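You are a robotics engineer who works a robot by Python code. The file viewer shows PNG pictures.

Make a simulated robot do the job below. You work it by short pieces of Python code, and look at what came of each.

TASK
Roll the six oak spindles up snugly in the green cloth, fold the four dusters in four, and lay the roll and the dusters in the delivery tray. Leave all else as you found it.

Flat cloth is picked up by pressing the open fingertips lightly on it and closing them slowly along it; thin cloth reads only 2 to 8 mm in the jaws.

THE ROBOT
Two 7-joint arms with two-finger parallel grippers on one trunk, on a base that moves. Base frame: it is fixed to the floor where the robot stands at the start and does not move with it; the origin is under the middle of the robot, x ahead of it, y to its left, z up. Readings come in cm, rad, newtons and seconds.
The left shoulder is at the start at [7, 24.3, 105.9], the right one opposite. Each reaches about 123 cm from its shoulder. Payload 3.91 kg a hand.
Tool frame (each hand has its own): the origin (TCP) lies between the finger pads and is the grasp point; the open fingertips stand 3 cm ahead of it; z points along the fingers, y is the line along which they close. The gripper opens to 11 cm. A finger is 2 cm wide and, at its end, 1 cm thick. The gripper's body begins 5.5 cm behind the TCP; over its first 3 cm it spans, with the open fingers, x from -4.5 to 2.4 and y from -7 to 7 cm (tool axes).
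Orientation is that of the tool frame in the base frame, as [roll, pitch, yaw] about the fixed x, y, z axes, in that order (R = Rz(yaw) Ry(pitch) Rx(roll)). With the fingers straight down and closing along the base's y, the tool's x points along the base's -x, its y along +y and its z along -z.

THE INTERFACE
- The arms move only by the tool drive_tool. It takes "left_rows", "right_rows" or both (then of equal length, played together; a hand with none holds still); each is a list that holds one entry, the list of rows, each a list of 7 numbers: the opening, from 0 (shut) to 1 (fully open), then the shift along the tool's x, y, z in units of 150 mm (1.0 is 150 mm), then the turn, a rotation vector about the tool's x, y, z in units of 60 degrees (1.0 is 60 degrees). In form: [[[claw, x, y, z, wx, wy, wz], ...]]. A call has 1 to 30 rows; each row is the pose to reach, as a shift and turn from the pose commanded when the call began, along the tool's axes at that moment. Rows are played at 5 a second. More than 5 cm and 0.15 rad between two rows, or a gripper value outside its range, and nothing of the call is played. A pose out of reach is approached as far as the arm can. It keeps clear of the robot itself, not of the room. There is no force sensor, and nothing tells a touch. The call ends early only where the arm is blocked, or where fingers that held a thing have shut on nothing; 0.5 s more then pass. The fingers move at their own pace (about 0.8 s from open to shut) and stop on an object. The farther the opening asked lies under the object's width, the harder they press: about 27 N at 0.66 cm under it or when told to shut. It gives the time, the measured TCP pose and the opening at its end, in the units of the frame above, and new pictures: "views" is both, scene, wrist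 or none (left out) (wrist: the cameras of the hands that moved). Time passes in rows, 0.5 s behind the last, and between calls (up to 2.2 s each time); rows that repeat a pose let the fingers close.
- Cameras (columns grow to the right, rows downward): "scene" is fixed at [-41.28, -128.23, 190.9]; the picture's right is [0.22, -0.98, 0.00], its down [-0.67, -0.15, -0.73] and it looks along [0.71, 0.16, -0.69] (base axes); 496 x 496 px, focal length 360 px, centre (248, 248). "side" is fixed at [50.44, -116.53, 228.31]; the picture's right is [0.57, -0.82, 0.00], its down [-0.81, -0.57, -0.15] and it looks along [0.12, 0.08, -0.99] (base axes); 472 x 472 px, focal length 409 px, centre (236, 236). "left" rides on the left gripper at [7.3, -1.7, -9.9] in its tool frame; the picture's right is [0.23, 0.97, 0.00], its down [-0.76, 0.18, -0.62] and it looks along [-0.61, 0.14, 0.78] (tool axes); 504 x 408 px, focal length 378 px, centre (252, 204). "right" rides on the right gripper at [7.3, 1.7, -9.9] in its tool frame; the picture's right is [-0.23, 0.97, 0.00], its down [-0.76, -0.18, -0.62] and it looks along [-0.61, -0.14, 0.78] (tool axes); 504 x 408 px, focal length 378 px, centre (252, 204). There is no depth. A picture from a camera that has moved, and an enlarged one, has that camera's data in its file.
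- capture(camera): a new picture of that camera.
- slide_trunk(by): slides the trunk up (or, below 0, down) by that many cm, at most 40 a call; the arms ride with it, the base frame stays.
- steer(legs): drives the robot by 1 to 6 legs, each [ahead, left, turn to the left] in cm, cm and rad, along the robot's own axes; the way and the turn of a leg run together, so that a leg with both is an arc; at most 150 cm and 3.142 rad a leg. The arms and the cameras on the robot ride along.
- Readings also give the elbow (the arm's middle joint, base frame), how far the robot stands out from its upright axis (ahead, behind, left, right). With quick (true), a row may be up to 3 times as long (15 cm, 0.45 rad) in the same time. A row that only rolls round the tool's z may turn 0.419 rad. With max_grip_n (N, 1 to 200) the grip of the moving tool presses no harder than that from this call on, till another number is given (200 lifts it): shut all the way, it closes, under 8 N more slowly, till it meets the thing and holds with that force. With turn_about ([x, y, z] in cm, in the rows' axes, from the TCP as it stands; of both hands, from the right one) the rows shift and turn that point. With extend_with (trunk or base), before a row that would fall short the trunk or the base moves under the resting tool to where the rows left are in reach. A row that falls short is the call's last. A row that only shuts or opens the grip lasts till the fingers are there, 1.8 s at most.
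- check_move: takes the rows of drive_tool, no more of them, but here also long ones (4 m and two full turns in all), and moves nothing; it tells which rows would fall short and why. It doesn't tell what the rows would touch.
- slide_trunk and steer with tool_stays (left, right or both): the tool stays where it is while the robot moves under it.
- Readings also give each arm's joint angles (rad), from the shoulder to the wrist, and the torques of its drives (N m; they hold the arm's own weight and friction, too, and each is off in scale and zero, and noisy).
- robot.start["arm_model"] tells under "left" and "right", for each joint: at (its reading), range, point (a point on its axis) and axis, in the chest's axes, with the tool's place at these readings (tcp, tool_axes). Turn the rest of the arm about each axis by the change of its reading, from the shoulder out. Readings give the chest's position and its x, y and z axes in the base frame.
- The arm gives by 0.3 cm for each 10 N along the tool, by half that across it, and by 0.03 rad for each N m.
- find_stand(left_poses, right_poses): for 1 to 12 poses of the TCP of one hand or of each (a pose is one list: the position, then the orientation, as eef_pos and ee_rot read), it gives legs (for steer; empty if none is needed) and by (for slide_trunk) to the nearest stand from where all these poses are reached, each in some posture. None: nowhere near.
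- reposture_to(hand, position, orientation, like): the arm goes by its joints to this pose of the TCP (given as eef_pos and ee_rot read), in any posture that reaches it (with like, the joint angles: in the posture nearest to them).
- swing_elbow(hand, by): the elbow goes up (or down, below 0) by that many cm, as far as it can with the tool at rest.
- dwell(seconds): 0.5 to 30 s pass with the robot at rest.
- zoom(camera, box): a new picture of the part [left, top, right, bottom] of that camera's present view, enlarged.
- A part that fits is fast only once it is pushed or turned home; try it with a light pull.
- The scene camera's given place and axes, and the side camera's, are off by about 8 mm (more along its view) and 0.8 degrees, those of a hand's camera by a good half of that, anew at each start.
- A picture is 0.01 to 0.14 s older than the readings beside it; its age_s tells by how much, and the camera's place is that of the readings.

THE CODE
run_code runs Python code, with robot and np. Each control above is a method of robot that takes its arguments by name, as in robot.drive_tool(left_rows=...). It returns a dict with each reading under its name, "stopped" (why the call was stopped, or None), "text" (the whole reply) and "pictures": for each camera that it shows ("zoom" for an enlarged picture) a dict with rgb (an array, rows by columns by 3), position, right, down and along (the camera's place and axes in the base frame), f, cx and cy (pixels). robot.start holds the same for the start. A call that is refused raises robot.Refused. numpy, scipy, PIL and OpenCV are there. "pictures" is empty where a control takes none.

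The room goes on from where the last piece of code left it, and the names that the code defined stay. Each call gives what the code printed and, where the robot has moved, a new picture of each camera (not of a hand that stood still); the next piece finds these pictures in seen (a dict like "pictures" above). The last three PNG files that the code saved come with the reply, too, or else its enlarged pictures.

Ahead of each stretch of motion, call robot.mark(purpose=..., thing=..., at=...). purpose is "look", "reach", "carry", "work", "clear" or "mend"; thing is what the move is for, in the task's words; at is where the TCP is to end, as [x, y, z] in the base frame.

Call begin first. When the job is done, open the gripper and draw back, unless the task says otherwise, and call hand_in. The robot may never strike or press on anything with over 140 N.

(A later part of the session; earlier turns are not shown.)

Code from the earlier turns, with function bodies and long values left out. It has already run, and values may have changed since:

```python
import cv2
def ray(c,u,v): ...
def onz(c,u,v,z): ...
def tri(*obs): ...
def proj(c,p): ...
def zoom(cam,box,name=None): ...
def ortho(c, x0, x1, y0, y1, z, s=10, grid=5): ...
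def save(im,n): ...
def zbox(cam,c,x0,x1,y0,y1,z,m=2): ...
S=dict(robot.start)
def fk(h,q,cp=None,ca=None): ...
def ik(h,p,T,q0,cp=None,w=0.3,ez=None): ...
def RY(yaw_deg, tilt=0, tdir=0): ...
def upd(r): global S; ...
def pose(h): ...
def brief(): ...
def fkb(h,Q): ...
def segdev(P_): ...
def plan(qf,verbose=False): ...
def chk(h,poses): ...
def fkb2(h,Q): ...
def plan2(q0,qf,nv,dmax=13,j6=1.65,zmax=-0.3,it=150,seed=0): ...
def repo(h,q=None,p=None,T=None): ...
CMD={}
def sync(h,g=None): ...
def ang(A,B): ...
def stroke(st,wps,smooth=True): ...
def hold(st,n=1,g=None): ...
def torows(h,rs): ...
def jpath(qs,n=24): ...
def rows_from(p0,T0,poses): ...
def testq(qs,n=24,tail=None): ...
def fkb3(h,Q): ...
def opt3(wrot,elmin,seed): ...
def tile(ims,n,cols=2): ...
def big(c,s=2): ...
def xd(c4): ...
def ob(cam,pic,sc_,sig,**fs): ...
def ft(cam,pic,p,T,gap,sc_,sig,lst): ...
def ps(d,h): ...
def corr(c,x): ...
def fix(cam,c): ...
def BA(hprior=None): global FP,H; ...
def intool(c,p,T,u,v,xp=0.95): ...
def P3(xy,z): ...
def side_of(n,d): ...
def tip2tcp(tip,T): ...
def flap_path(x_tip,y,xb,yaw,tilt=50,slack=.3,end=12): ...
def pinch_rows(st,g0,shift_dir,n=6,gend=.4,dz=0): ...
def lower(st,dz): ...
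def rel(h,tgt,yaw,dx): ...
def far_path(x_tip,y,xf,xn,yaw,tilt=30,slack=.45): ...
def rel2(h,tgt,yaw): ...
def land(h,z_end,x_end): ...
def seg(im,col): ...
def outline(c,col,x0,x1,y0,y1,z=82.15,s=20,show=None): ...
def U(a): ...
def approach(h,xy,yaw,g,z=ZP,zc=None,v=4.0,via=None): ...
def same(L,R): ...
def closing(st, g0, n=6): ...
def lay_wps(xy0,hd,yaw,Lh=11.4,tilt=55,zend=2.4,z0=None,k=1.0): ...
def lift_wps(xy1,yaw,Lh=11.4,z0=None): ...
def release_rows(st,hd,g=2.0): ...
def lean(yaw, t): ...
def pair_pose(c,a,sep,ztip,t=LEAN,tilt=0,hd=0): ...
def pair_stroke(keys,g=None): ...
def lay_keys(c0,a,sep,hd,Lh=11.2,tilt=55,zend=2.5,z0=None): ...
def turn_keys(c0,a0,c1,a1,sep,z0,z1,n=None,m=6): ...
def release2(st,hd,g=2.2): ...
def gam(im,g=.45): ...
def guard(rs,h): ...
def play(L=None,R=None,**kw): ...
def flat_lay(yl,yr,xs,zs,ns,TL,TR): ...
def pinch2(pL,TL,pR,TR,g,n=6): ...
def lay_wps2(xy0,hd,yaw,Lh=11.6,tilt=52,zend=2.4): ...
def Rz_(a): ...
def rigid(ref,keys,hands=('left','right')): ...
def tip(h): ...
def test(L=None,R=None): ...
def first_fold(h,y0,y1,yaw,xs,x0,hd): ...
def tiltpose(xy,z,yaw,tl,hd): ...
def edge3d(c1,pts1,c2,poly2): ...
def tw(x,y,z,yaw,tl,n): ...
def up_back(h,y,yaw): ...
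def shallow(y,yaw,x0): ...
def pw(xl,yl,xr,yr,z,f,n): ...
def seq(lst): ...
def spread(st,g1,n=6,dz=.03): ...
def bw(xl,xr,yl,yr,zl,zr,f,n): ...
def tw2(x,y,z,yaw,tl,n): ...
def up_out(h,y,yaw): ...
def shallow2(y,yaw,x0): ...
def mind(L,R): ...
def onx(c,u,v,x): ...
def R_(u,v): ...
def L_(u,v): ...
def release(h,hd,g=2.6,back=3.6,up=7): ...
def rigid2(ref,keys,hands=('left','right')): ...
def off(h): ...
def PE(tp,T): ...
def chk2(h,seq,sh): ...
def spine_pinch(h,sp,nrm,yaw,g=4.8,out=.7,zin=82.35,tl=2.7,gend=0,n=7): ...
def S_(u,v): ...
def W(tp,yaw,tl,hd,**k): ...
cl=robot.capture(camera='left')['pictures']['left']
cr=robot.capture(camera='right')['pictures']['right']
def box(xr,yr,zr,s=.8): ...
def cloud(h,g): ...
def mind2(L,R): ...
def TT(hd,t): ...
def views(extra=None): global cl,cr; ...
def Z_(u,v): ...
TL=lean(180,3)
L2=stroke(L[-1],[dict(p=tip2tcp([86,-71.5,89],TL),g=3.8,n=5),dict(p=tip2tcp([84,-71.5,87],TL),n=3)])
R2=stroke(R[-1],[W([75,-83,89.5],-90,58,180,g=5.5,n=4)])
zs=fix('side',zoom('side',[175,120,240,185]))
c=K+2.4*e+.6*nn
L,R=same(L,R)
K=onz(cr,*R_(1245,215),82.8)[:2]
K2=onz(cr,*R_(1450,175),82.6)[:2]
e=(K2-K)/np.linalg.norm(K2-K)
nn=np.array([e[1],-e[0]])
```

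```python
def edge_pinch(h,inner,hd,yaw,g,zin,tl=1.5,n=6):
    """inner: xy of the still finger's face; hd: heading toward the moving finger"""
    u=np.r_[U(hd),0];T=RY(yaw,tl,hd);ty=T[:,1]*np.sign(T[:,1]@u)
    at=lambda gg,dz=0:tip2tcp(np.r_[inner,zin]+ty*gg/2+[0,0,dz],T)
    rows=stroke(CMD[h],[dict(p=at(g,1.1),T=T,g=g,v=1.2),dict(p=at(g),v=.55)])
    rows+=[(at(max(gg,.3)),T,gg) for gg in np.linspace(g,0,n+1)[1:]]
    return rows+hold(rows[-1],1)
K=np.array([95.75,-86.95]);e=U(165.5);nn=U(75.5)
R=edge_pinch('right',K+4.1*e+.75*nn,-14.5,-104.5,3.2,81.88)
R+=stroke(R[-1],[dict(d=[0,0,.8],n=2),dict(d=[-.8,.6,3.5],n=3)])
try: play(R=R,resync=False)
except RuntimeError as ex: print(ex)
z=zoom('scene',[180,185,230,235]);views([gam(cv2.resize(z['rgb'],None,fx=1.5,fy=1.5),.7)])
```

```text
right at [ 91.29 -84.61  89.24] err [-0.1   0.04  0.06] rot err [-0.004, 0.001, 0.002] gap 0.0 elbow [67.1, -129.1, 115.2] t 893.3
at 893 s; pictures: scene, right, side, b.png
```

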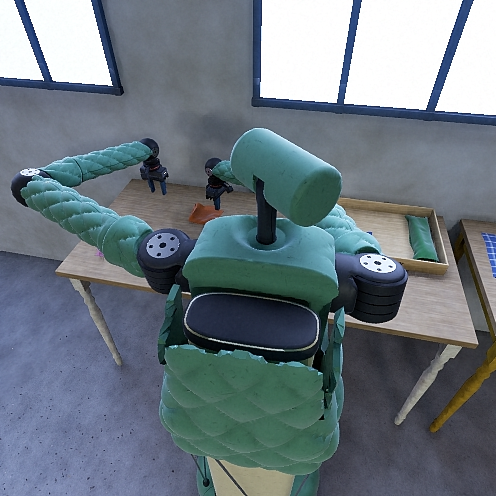

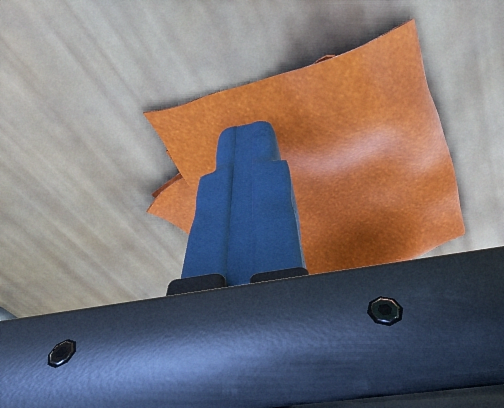

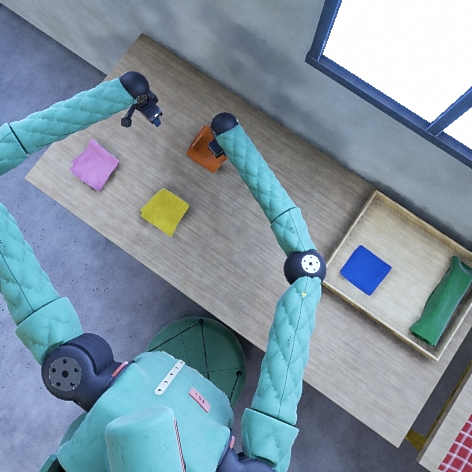

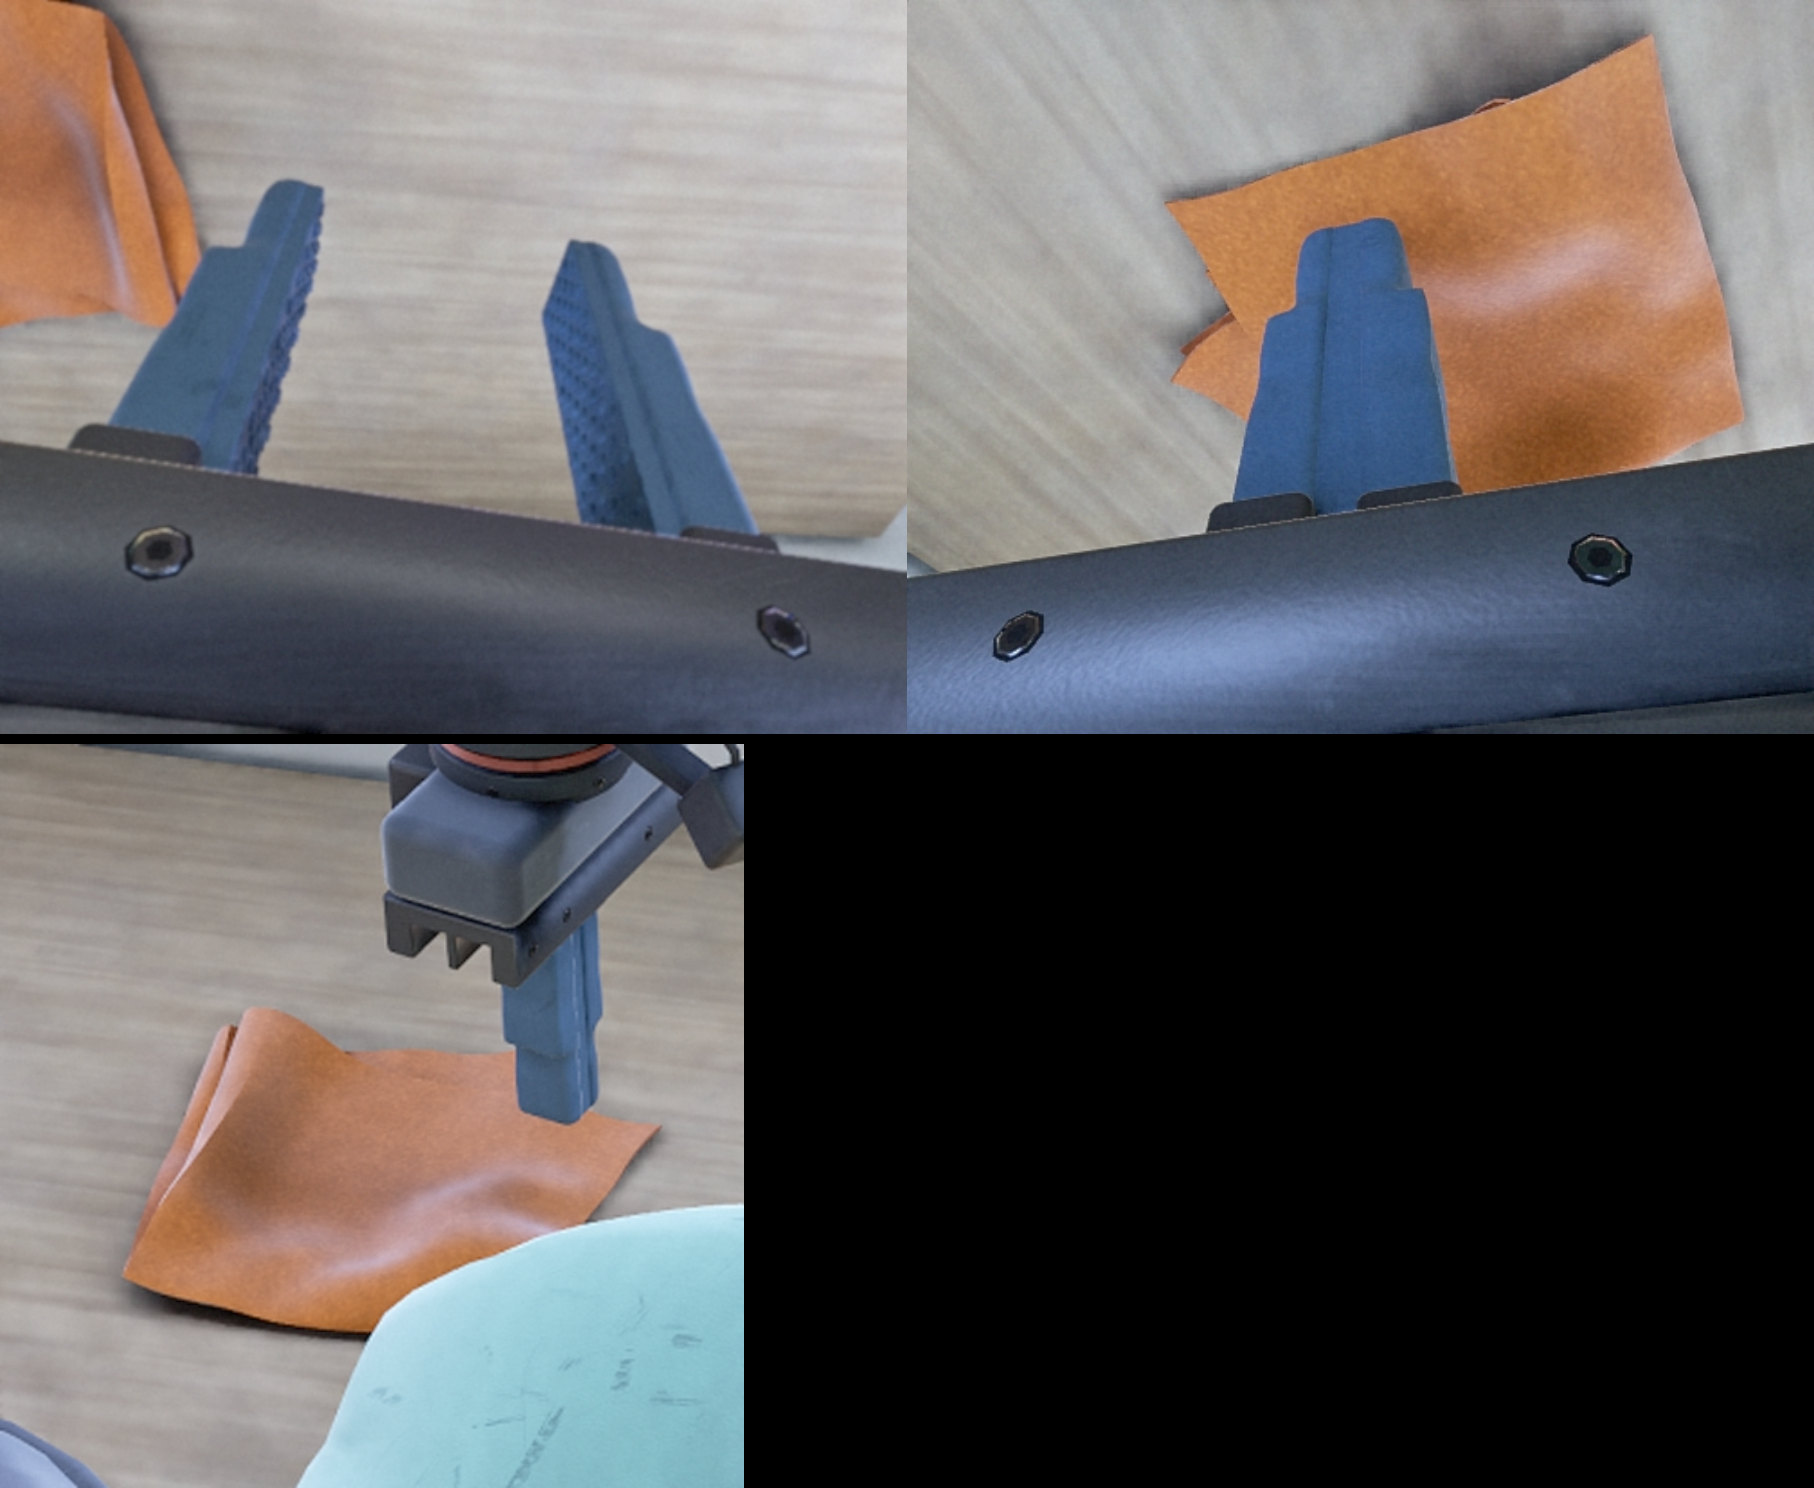

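```python
K=onz(cr,*R_(1166,202),82.8)[:2];K2=onz(cr,*R_(1330,160),82.6)[:2];print(K,K2,onz(cr,*R_(1205,272),82.2))
K=np.array([95.75,-86.95]);T=lean(-104.5,12);c=K+2.9*e+1.35*nn;g=3.6
R=stroke(CMD['right'],[dict(p=tip2tcp([*c,84.6],T),T=T,g=g,n=4),dict(p=tip2tcp([*c,83],T),n=1.5),dict(p=tip2tcp([*c,82.03],T),n=2)])
R+=[(R[-1][0],T,g*(1-i/6)) for i in range(1,7)];R+=hold(R[-1],1)
try: play(R=R,resync=False)
except RuntimeError as ex: print(ex)
views()
```

```text
[ 95.6  -86.92] [ 91.4  -85.83] [ 96.22 -84.52  82.2 ]
right at [ 93.05 -85.52  85.3 ] err [-0.07  0.    0.34] rot err [0.004, 0.001, -0.002] gap 0.58 elbow [67.3, -133.6, 111.6] t 902.7
at 903 s; pictures: scene, right, side, b.png
```

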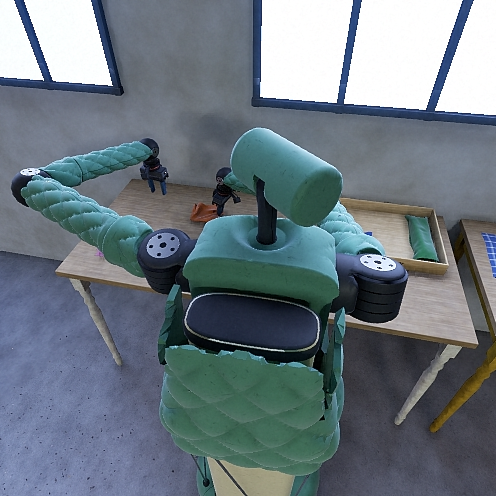

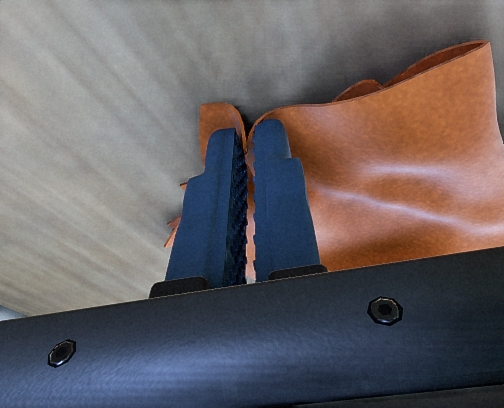

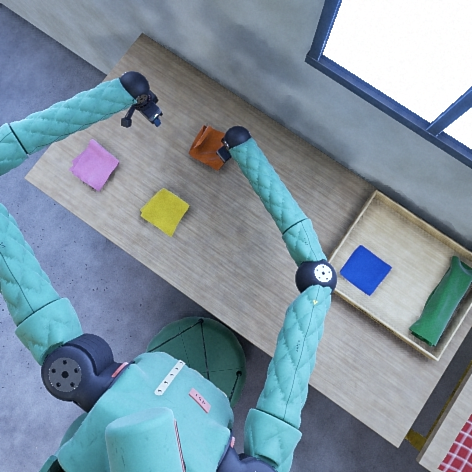

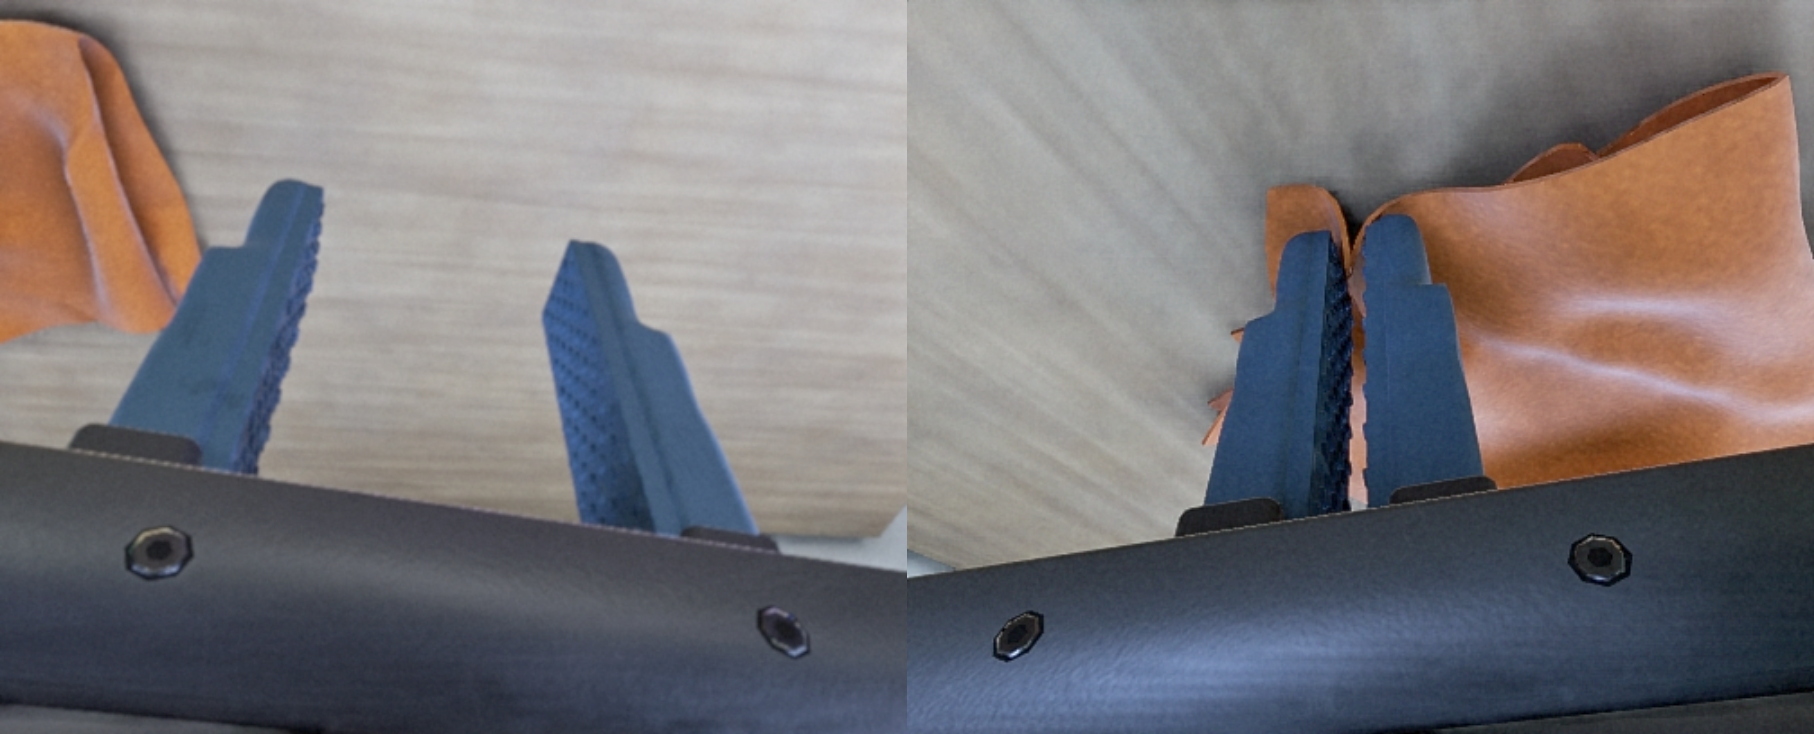

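```python
R=stroke(CMD['right'],[dict(d=[0,0,.9],n=3),W([92.5,-84.6,88],-100,8,-100,n=3),W([91,-82,97],-93,3,-93,n=5),W([90,-82,104],-90,0,0,n=4)])
L=stroke(CMD['left'],[W([88,-60,98],130,10,90,n=8),W([90,-62,97],90,30,90,n=7)])
L,R=same(L,R);print(mind2(L,R))
try: play(L=L,R=R,resync=False)
except RuntimeError as ex: print(ex)
z=zoom('scene',[170,165,240,235]);views([gam(cv2.resize(z['rgb'],None,fx=1.5,fy=1.5),.7)])
```

```text
(13.45, 11, [-5.5, -3.5, -7.5], [-5.5, 3.5, -8.3])
left at [ 89.97 -60.49  99.65] err [-0.03  0.01  0.05] rot err [-0.0, 0.003, 0.001] gap 4.84 elbow [39.6, -48.0, 126.0] t 906.6
right at [ 89.89 -82.08 107.07] err [-0.11 -0.08  0.07] rot err [0.005, 0.0, -0.002] gap 0.23 elbow [68.4, -128.8, 125.1] t 906.6
at 907 s; pictures: scene, right, left, side, b.png
```

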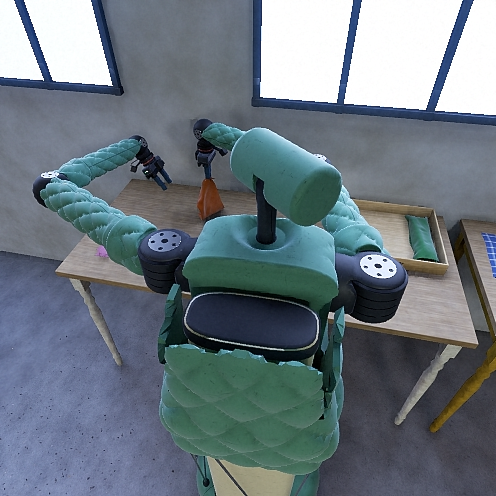

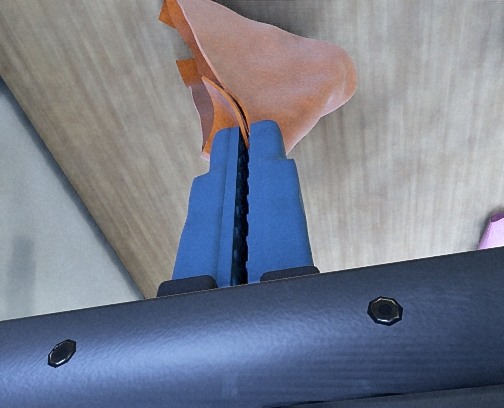

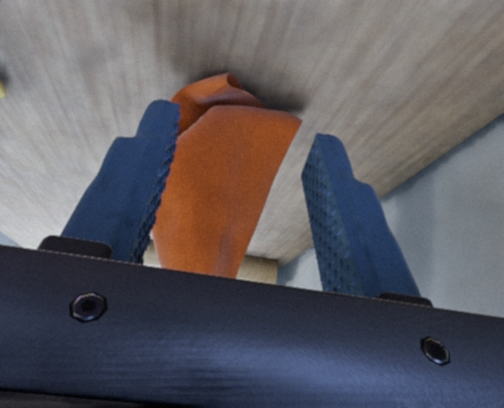

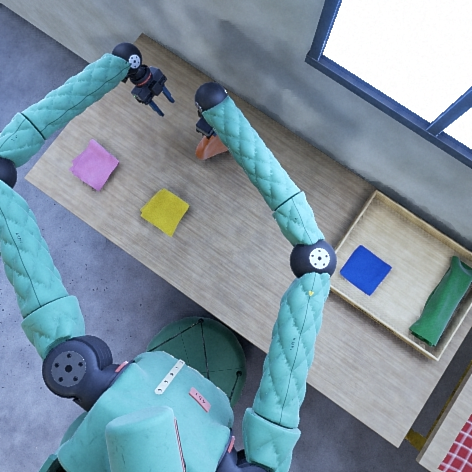

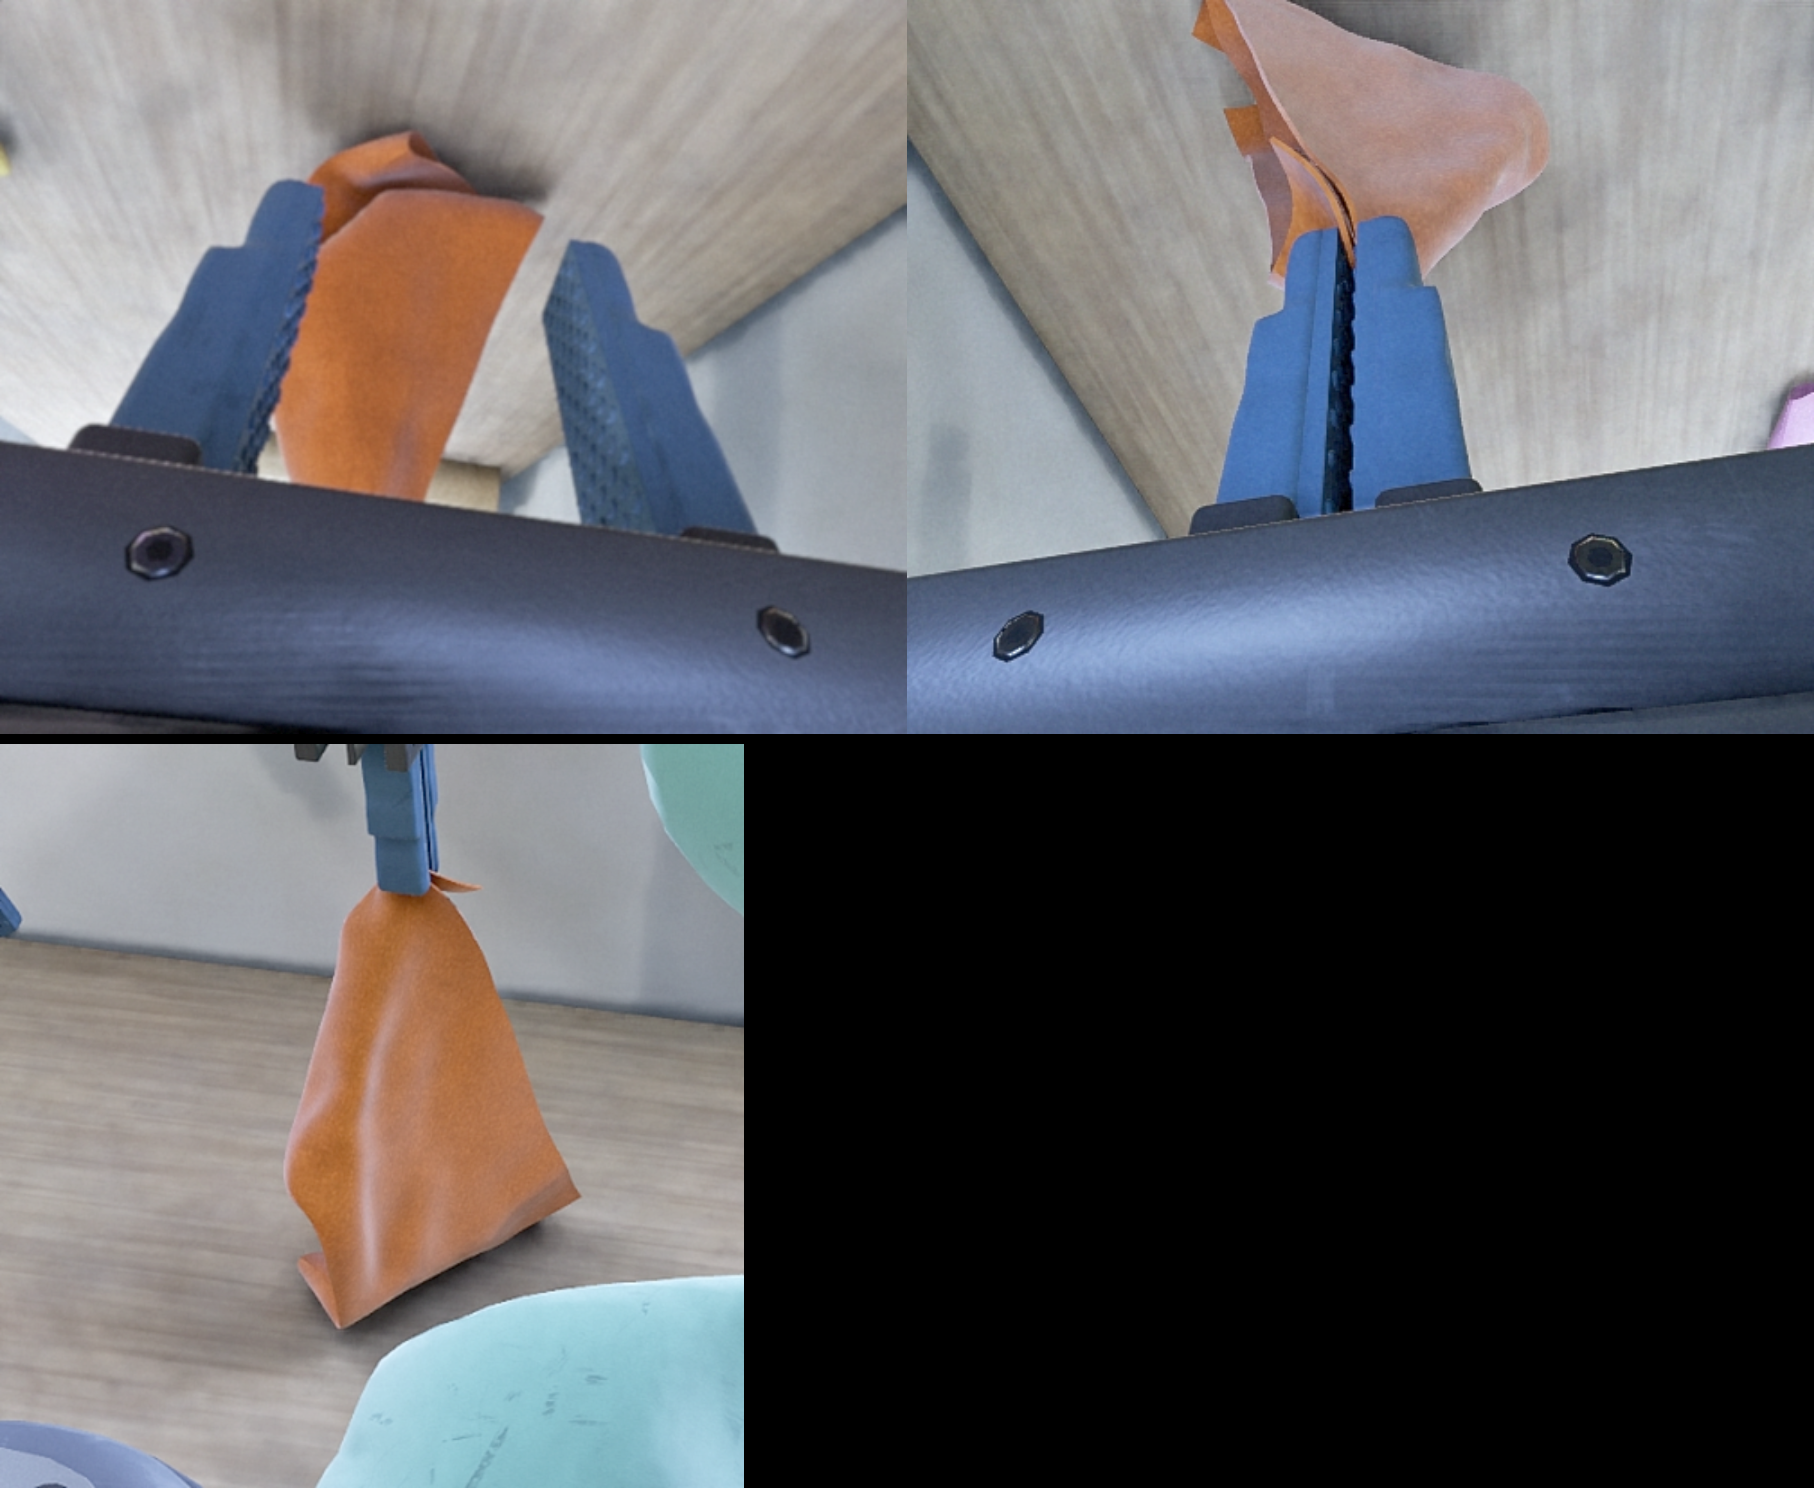

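```python
R=stroke(CMD['right'],[W([88,-83,112],-90,0,0,n=4),W([86,-84,119.5],-90,0,0,n=4)])
L=stroke(CMD['left'],[W([87,-62,104],90,45,90,n=8)])
L,R=same(L,R);print(mind2(L,R))
try: play(L=L,R=R,resync=False)
except RuntimeError as ex: print(ex)
z=zoom('scene',[165,145,245,225]);c2=fix('scene',z);views([gam(cv2.resize(z['rgb'],None,fx=1.8,fy=1.8),.7)])
```

```text
(16.27, 0, [-5.5, 3.5, -7.5], [-5.5, -3.5, -7.5])
left at [ 86.89 -59.83 106.17] err [-0.11  0.05  0.05] rot err [-0.002, 0.0, 0.003] gap 4.84 elbow [35.9, -46.3, 126.3] t 909.6
right at [ 85.93 -84.05 122.58] err [-0.07 -0.05  0.08] rot err [0.005, 0.0, -0.002] gap 0.23 elbow [69.0, -131.7, 133.0] t 909.6
at 912 s; pictures: scene, right, left, side, b.png
```

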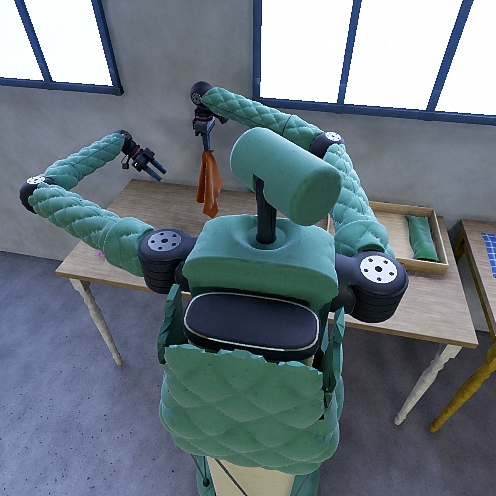

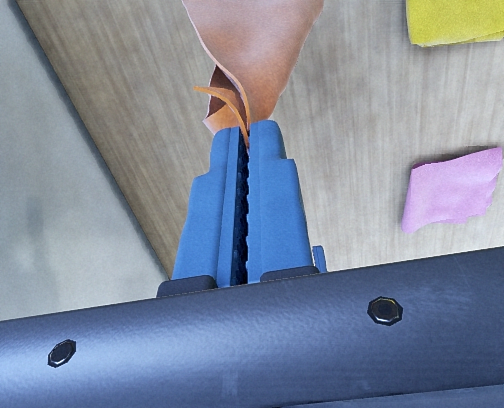

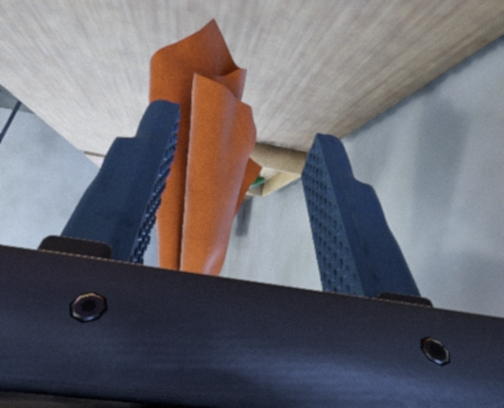

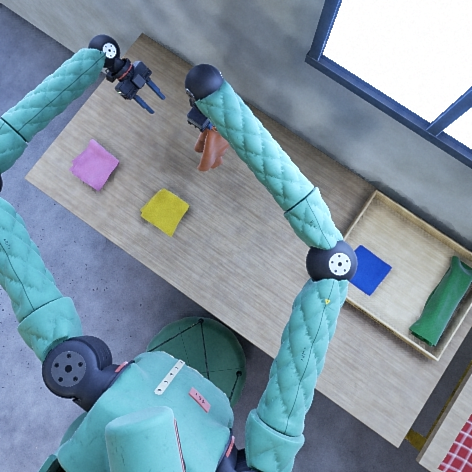

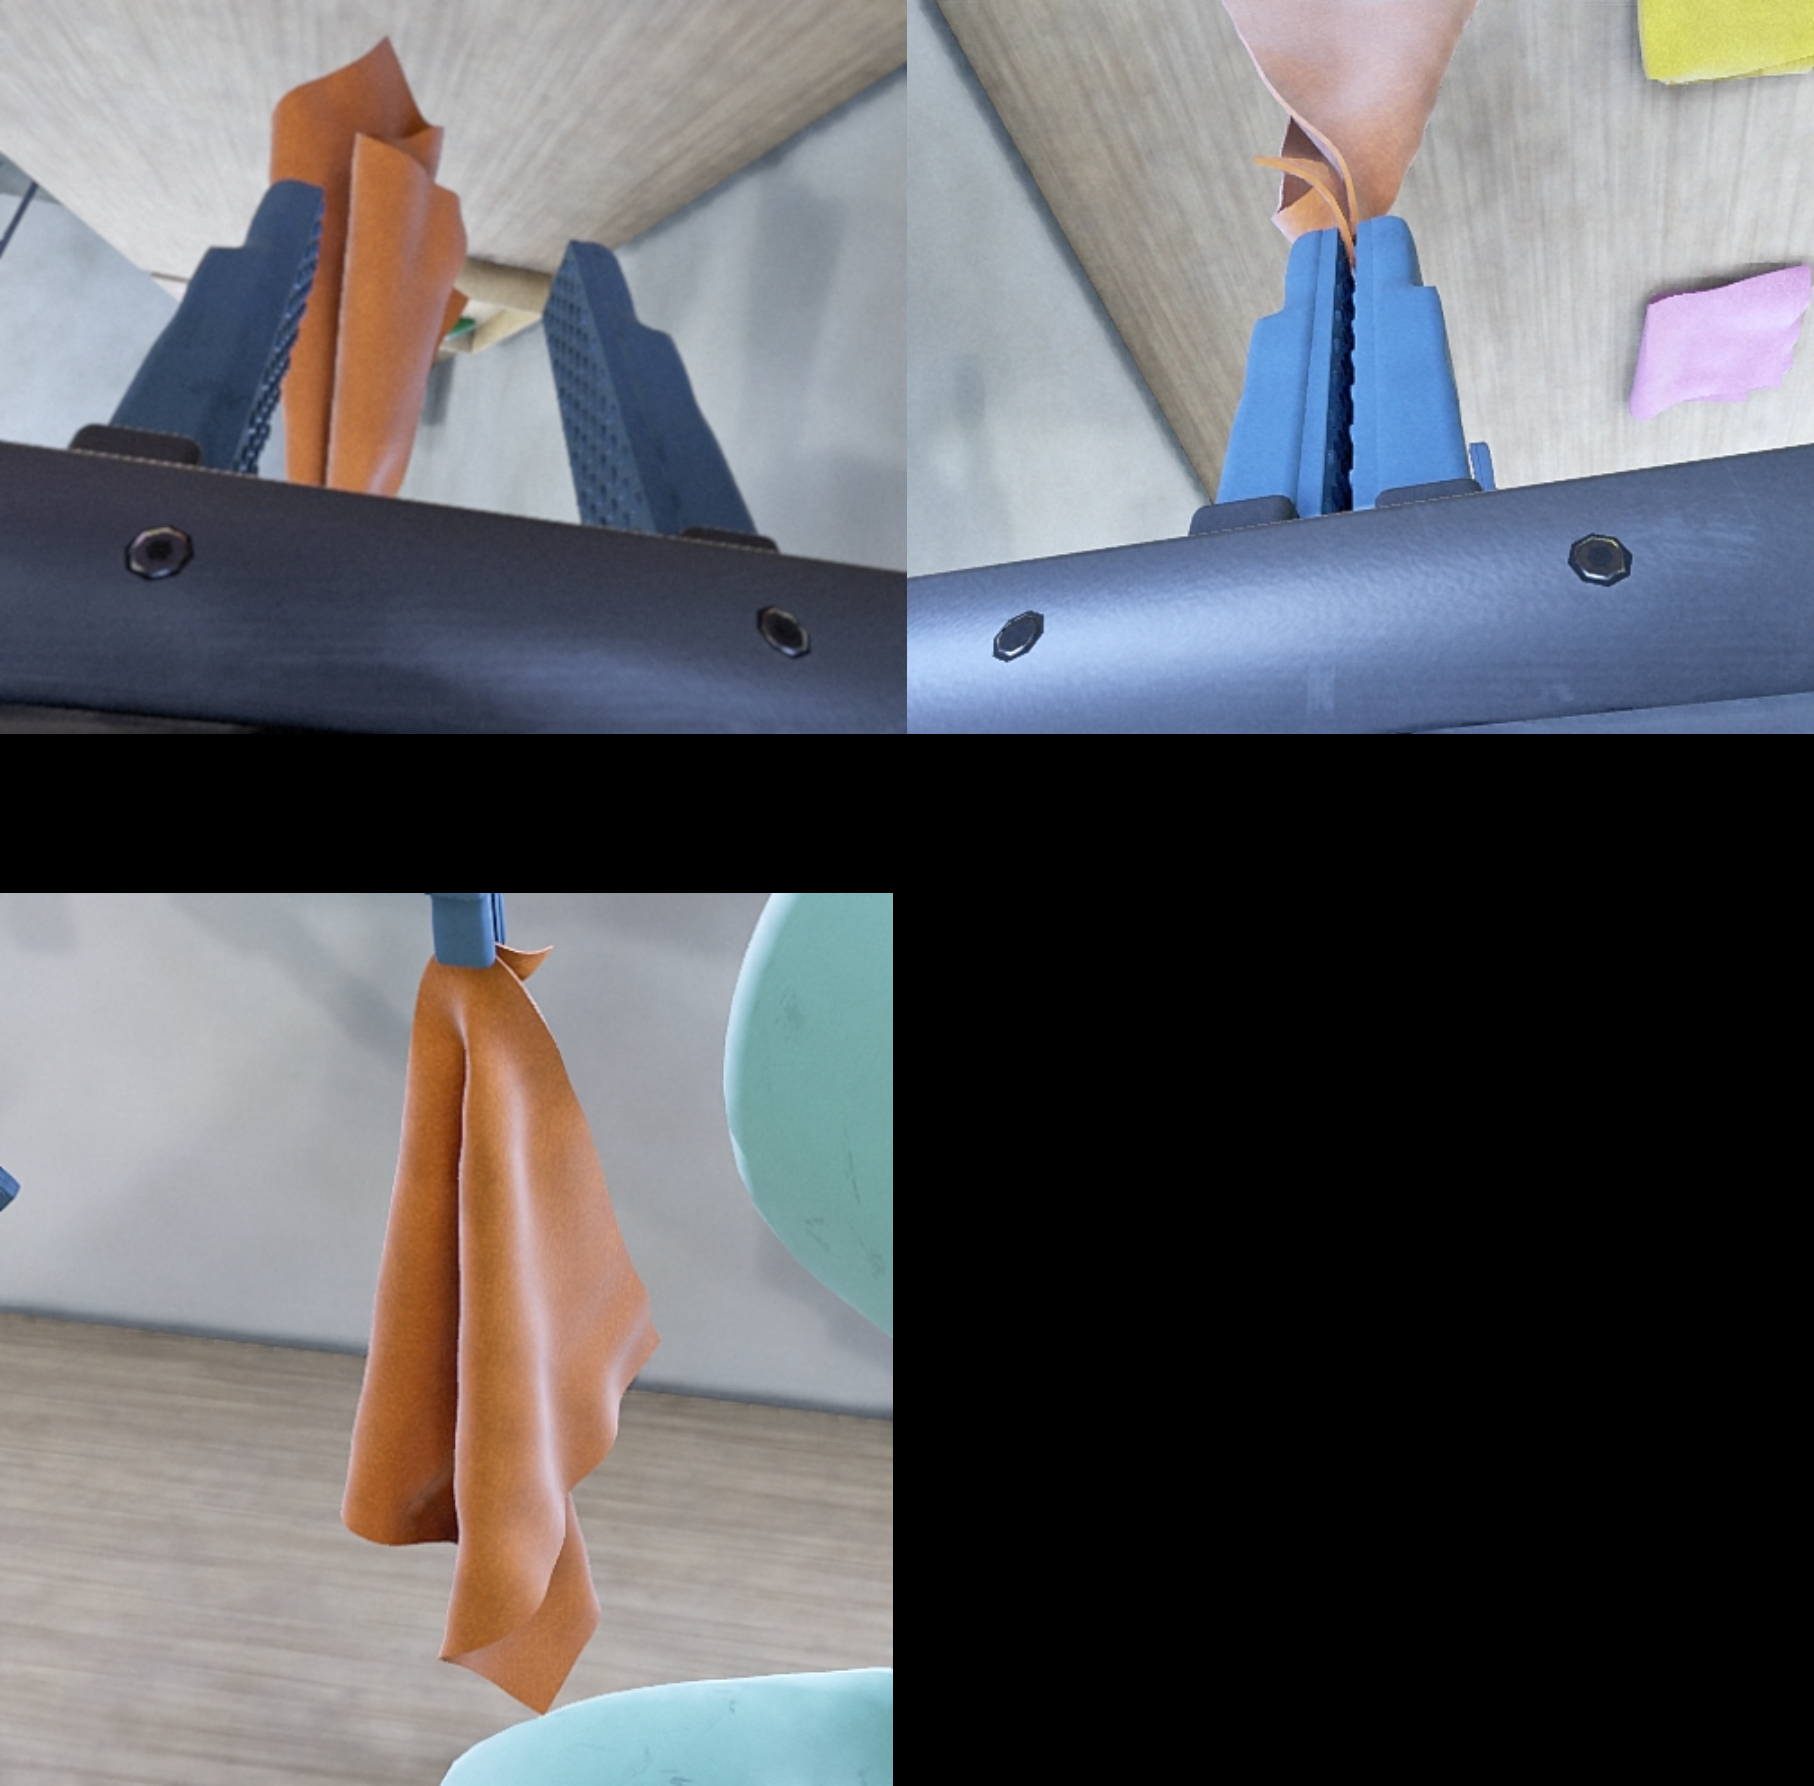

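```python
z1=zoom('left',[130,10,310,280]);z2=zoom('right',[160,50,280,160]);z3=fix('side',zoom('side',[180,115,240,175]))
tile([gam(cv2.resize(z1['rgb'],None,fx=2,fy=2),.7),gam(cv2.resize(z2['rgb'],None,fx=1.7,fy=1.7),.8),gam(cv2.resize(z3['rgb'],None,fx=1.7,fy=1.7),.8)],'b.png') if False else None
a=gam(cv2.resize(z1['rgb'],None,fx=1.85,fy=1.85),.7);b=gam(cv2.resize(z2['rgb'],None,fx=1.85,fy=1.85),.8);c=gam(cv2.resize(z3['rgb'],None,fx=1.6,fy=1.6),.8)
tile([a,b,c],'b.png');print(a.shape,b.shape,c.shape)
def SC(u,v): return (u/1.8,(v-893)/1.8)
print('bottom',tri((c2,*SC(543,1715)),(cl,387/1.8,37/1.8)))
print('fold tip',tri((c2,*SC(342,1518)),(cl,358/1.8,133/1.8)))
print('L2 corner?',tri((cr,*R_(1275,218)),(cl,467/1.8,243/1.8)),tri((cr,*R_(1275,218)),(cl,458/1.8,195/1.8)))
print('L4 corner',tri((c2,*SC(660,1340)),(cl,468/1.8,297/1.8)))
```

```text
(755, 932, 3) (755, 932, 3) (755, 755, 3)
bottom (array([ 83.98, -84.57,  85.75]), [0.26, 0.26])
fold tip (array([ 83.71, -77.01,  94.98]), [0.13, 0.13])
L2 corner? (array([ 90.76, -76.67,  99.27]), [1.65, 1.65]) (array([ 90.53, -75.93,  97.63]), [2.27, 2.27])
L4 corner (array([ 91.73, -88.25,  99.11]), [0.68, 0.68])
at 915 s; pictures: b.png
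```

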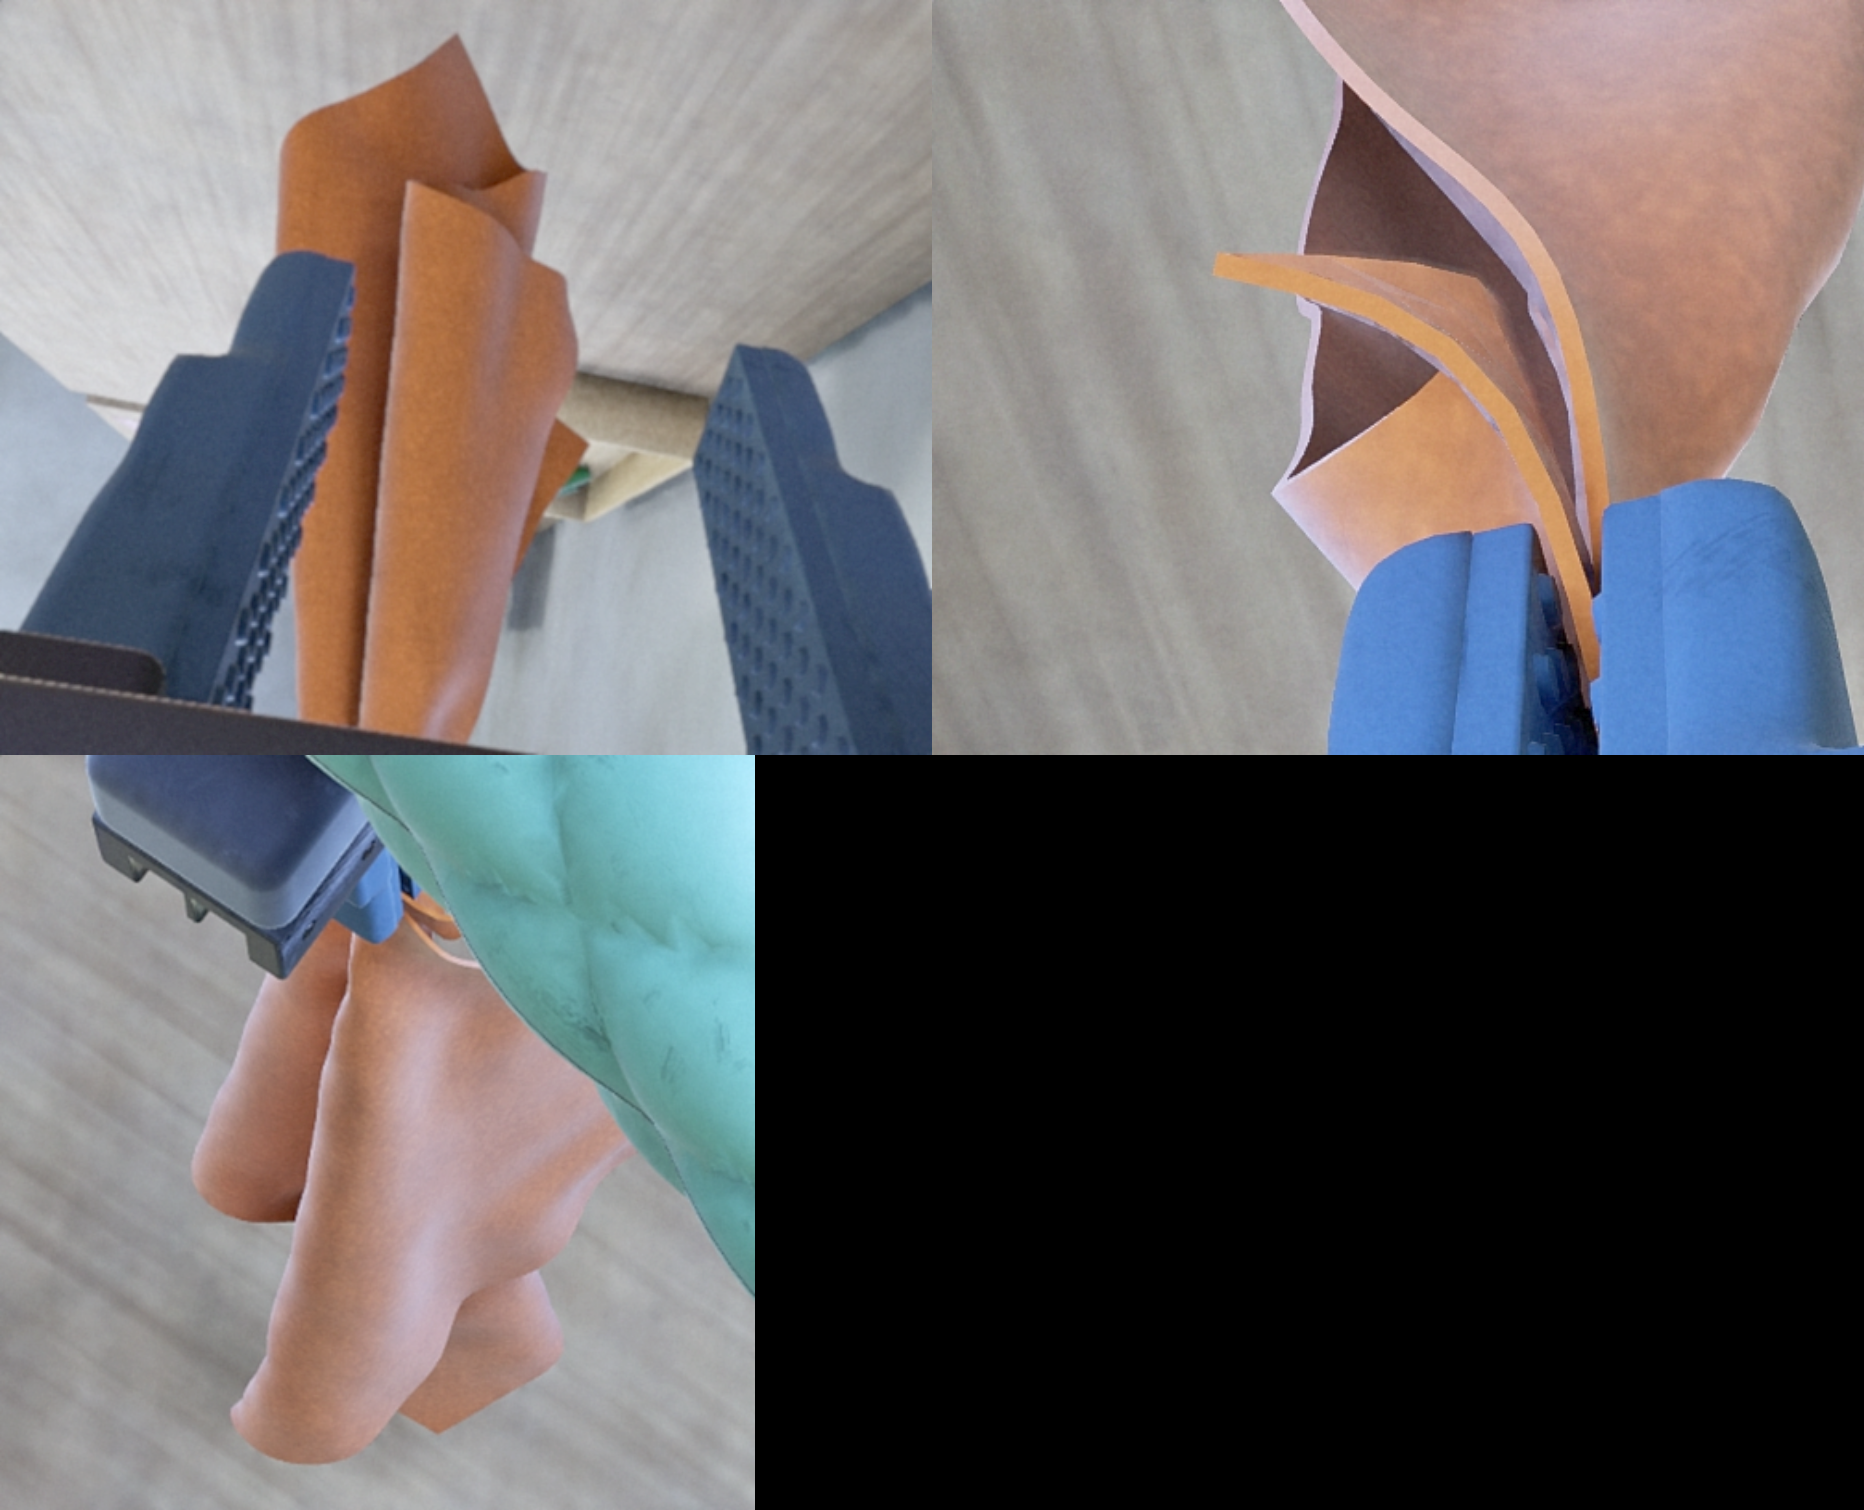

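```python
def A_(u,v): return (u/1.85,v/1.85)
def B_(u,v): return ((u-932)/1.85,v/1.85)
for nm,uv in(('corner',(1275,493)),('edge',(1440,375)),('hem',(1355,585))):
    print(nm)
    for zz in(94,96,98,100,104,110):
        p=onz(z2,*B_(*uv),zz);print(' ',p.round(1),(proj(z1,p)*1.85).round(),(proj(c2,p)*1.8+[0,893]).round(),round(np.linalg.norm(p-tip('right')),1))
print('L4 edge');
for uv in((1300,20),(1400,115),(1500,200)):
  print([onz(z2,*B_(*uv),zz).round(1).tolist() for zz in(105,112,117)])
```

```text
corner
  [ 94.1 -74.   94. ] [798. 187.] [ 351. 1390.] 28.6
  [ 93.5 -74.9  96. ] [759. 265.] [ 363. 1360.] 26.3
  [ 93.  -75.8  98. ] [721. 339.] [ 375. 1328.] 24.1
  [ 92.5 -76.7 100. ] [684. 411.] [ 388. 1296.] 21.8
  [ 91.5 -78.5 104. ] [614. 547.] [ 414. 1229.] 17.3
  [ 90.  -81.2 110. ] [519. 733.] [ 455. 1123.] 10.7
edge
  [ 90.9 -75.3  94. ] [673. 182.] [ 358. 1436.] 27.4
  [ 90.5 -76.2  96. ] [643. 258.] [ 370. 1403.] 25.2
  [ 90.2 -77.   98. ] [614. 331.] [ 382. 1369.] 23.0
  [ 89.9 -77.8 100. ] [586. 402.] [ 394. 1334.] 20.8
  [ 89.2 -79.5 104. ] [533. 537.] [ 420. 1263.] 16.4
  [ 88.1 -82.  110. ] [460. 723.] [ 460. 1149.] 9.9
hem
  [ 93.3 -72.1  94. ] [799. 148.] [ 302. 1395.] 29.1
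  [ 92.8 -73.1  96. ] [756. 234.] [ 316. 1364.] 26.8
  [ 92.3 -74.1  98. ] [716. 316.] [ 331. 1333.] 24.5
  [ 91.9 -75.1 100. ] [677. 394.] [ 345. 1300.] 22.2
  [ 90.9 -77.1 104. ] [606. 539.] [ 376. 1233.] 17.7
  [ 89.5 -80.1 110. ] [509. 734.] [ 424. 1126.] 10.8
L4 edge
[[89.3, -84.0, 105.0], [88.0, -85.9, 112.0], [87.1, -87.3, 117.0]]
[[88.6, -82.8, 105.0], [87.5, -85.0, 112.0], [86.7, -86.6, 117.0]]
[[87.8, -81.7, 105.0], [86.9, -84.2, 112.0], [86.2, -86.0, 117.0]]
at 915 s; pictures: none, as the robot has not moved
```

```python
poly=[B_(*q) for q in((1280,490),(1308,430),(1305,375),(1312,318),(1298,305),(1300,250),(1320,170),(1338,115),(1340,80))]
pts=[A_(*q) for q in((470,740),(500,620),(520,520),(550,410),(578,345),(563,275),(530,255),(543,172),(520,168))]
E=edge3d(z1,pts,z2,poly)
print([round(float(np.linalg.norm(p-tip('right'))),1) for p in E])
print('hem',tri((z1,*A_(407,182)),(c2,*SC(342,1518))),tri((z1,*A_(470,190)),(c2,*SC(390,1545))))
```

```text
(254.05405405405403, 400.0) [203. 119.] (array([ 88.73, -83.92, 110.63]), [0.0, 0.0])
(270.27027027027026, 335.1351351351351) [218.  65.] (array([ 89.  , -83.39, 106.5 ]), [0.0, 0.0])
(281.0810810810811, 281.0810810810811) [221.  43.] (array([ 89.24, -82.8 , 103.15]), [0.2, 0.2])
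(297.2972972972973, 221.6216216216216) [221.  43.] (array([ 89.69, -81.75,  99.53]), [0.39, 0.39])
(312.4324324324324, 186.48648648648648) [220.  45.] (array([ 90.13, -81.06,  97.38]), [0.35, 0.35])
(304.3243243243243, 148.64864864864865) [220.  45.] (array([ 89.83, -80.55,  95.46]), [0.98, 0.98])
(286.48648648648646, 137.83783783783784) [220.  45.] (array([ 89.26, -80.47,  95.19]), [1.59, 1.59])
(293.5135135135135, 92.97297297297297) [221.  43.] (array([ 89.42, -79.76,  92.74]), [1.85, 1.85])
(281.0810810810811, 90.8108108108108) [221.  43.] (array([ 89.03, -79.76,  92.86]), [2.21, 2.21])
[9.3, 13.4, 16.7, 20.4, 22.7, 24.6, 24.8, 27.3, 27.1]
hem (array([ 83.7 , -77.04,  95.04]), [0.1, 0.1]) (array([ 85.1 , -78.73,  93.6 ]), [0.49, 0.49])
at 915 s; pictures: none, as the robot has not moved
```

```python
R=stroke(CMD['right'],[W([86,-84,119.5],-80,0,0,n=2),W([86,-84,119.5],-20,0,0,n=8),W([86,-84,119.5],30,0,0,n=7),W([86,-84,119.5],38,0,0,n=2.5)])
L=stroke(CMD['left'],[W([82,-66,99],90,68,90,n=10)])
L,R=same(L,R);print(mind2(L,R));test(L,R)
```

```text
(24.89, 0, [-5.5, 2.7, -7.5], [-5.5, -3.5, -7.5])
left 22 rows; max step 0.85 0.04
right 22 rows; max step 0.0 0.128
every row is in reach
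at 915 s; pictures: scene, side
```

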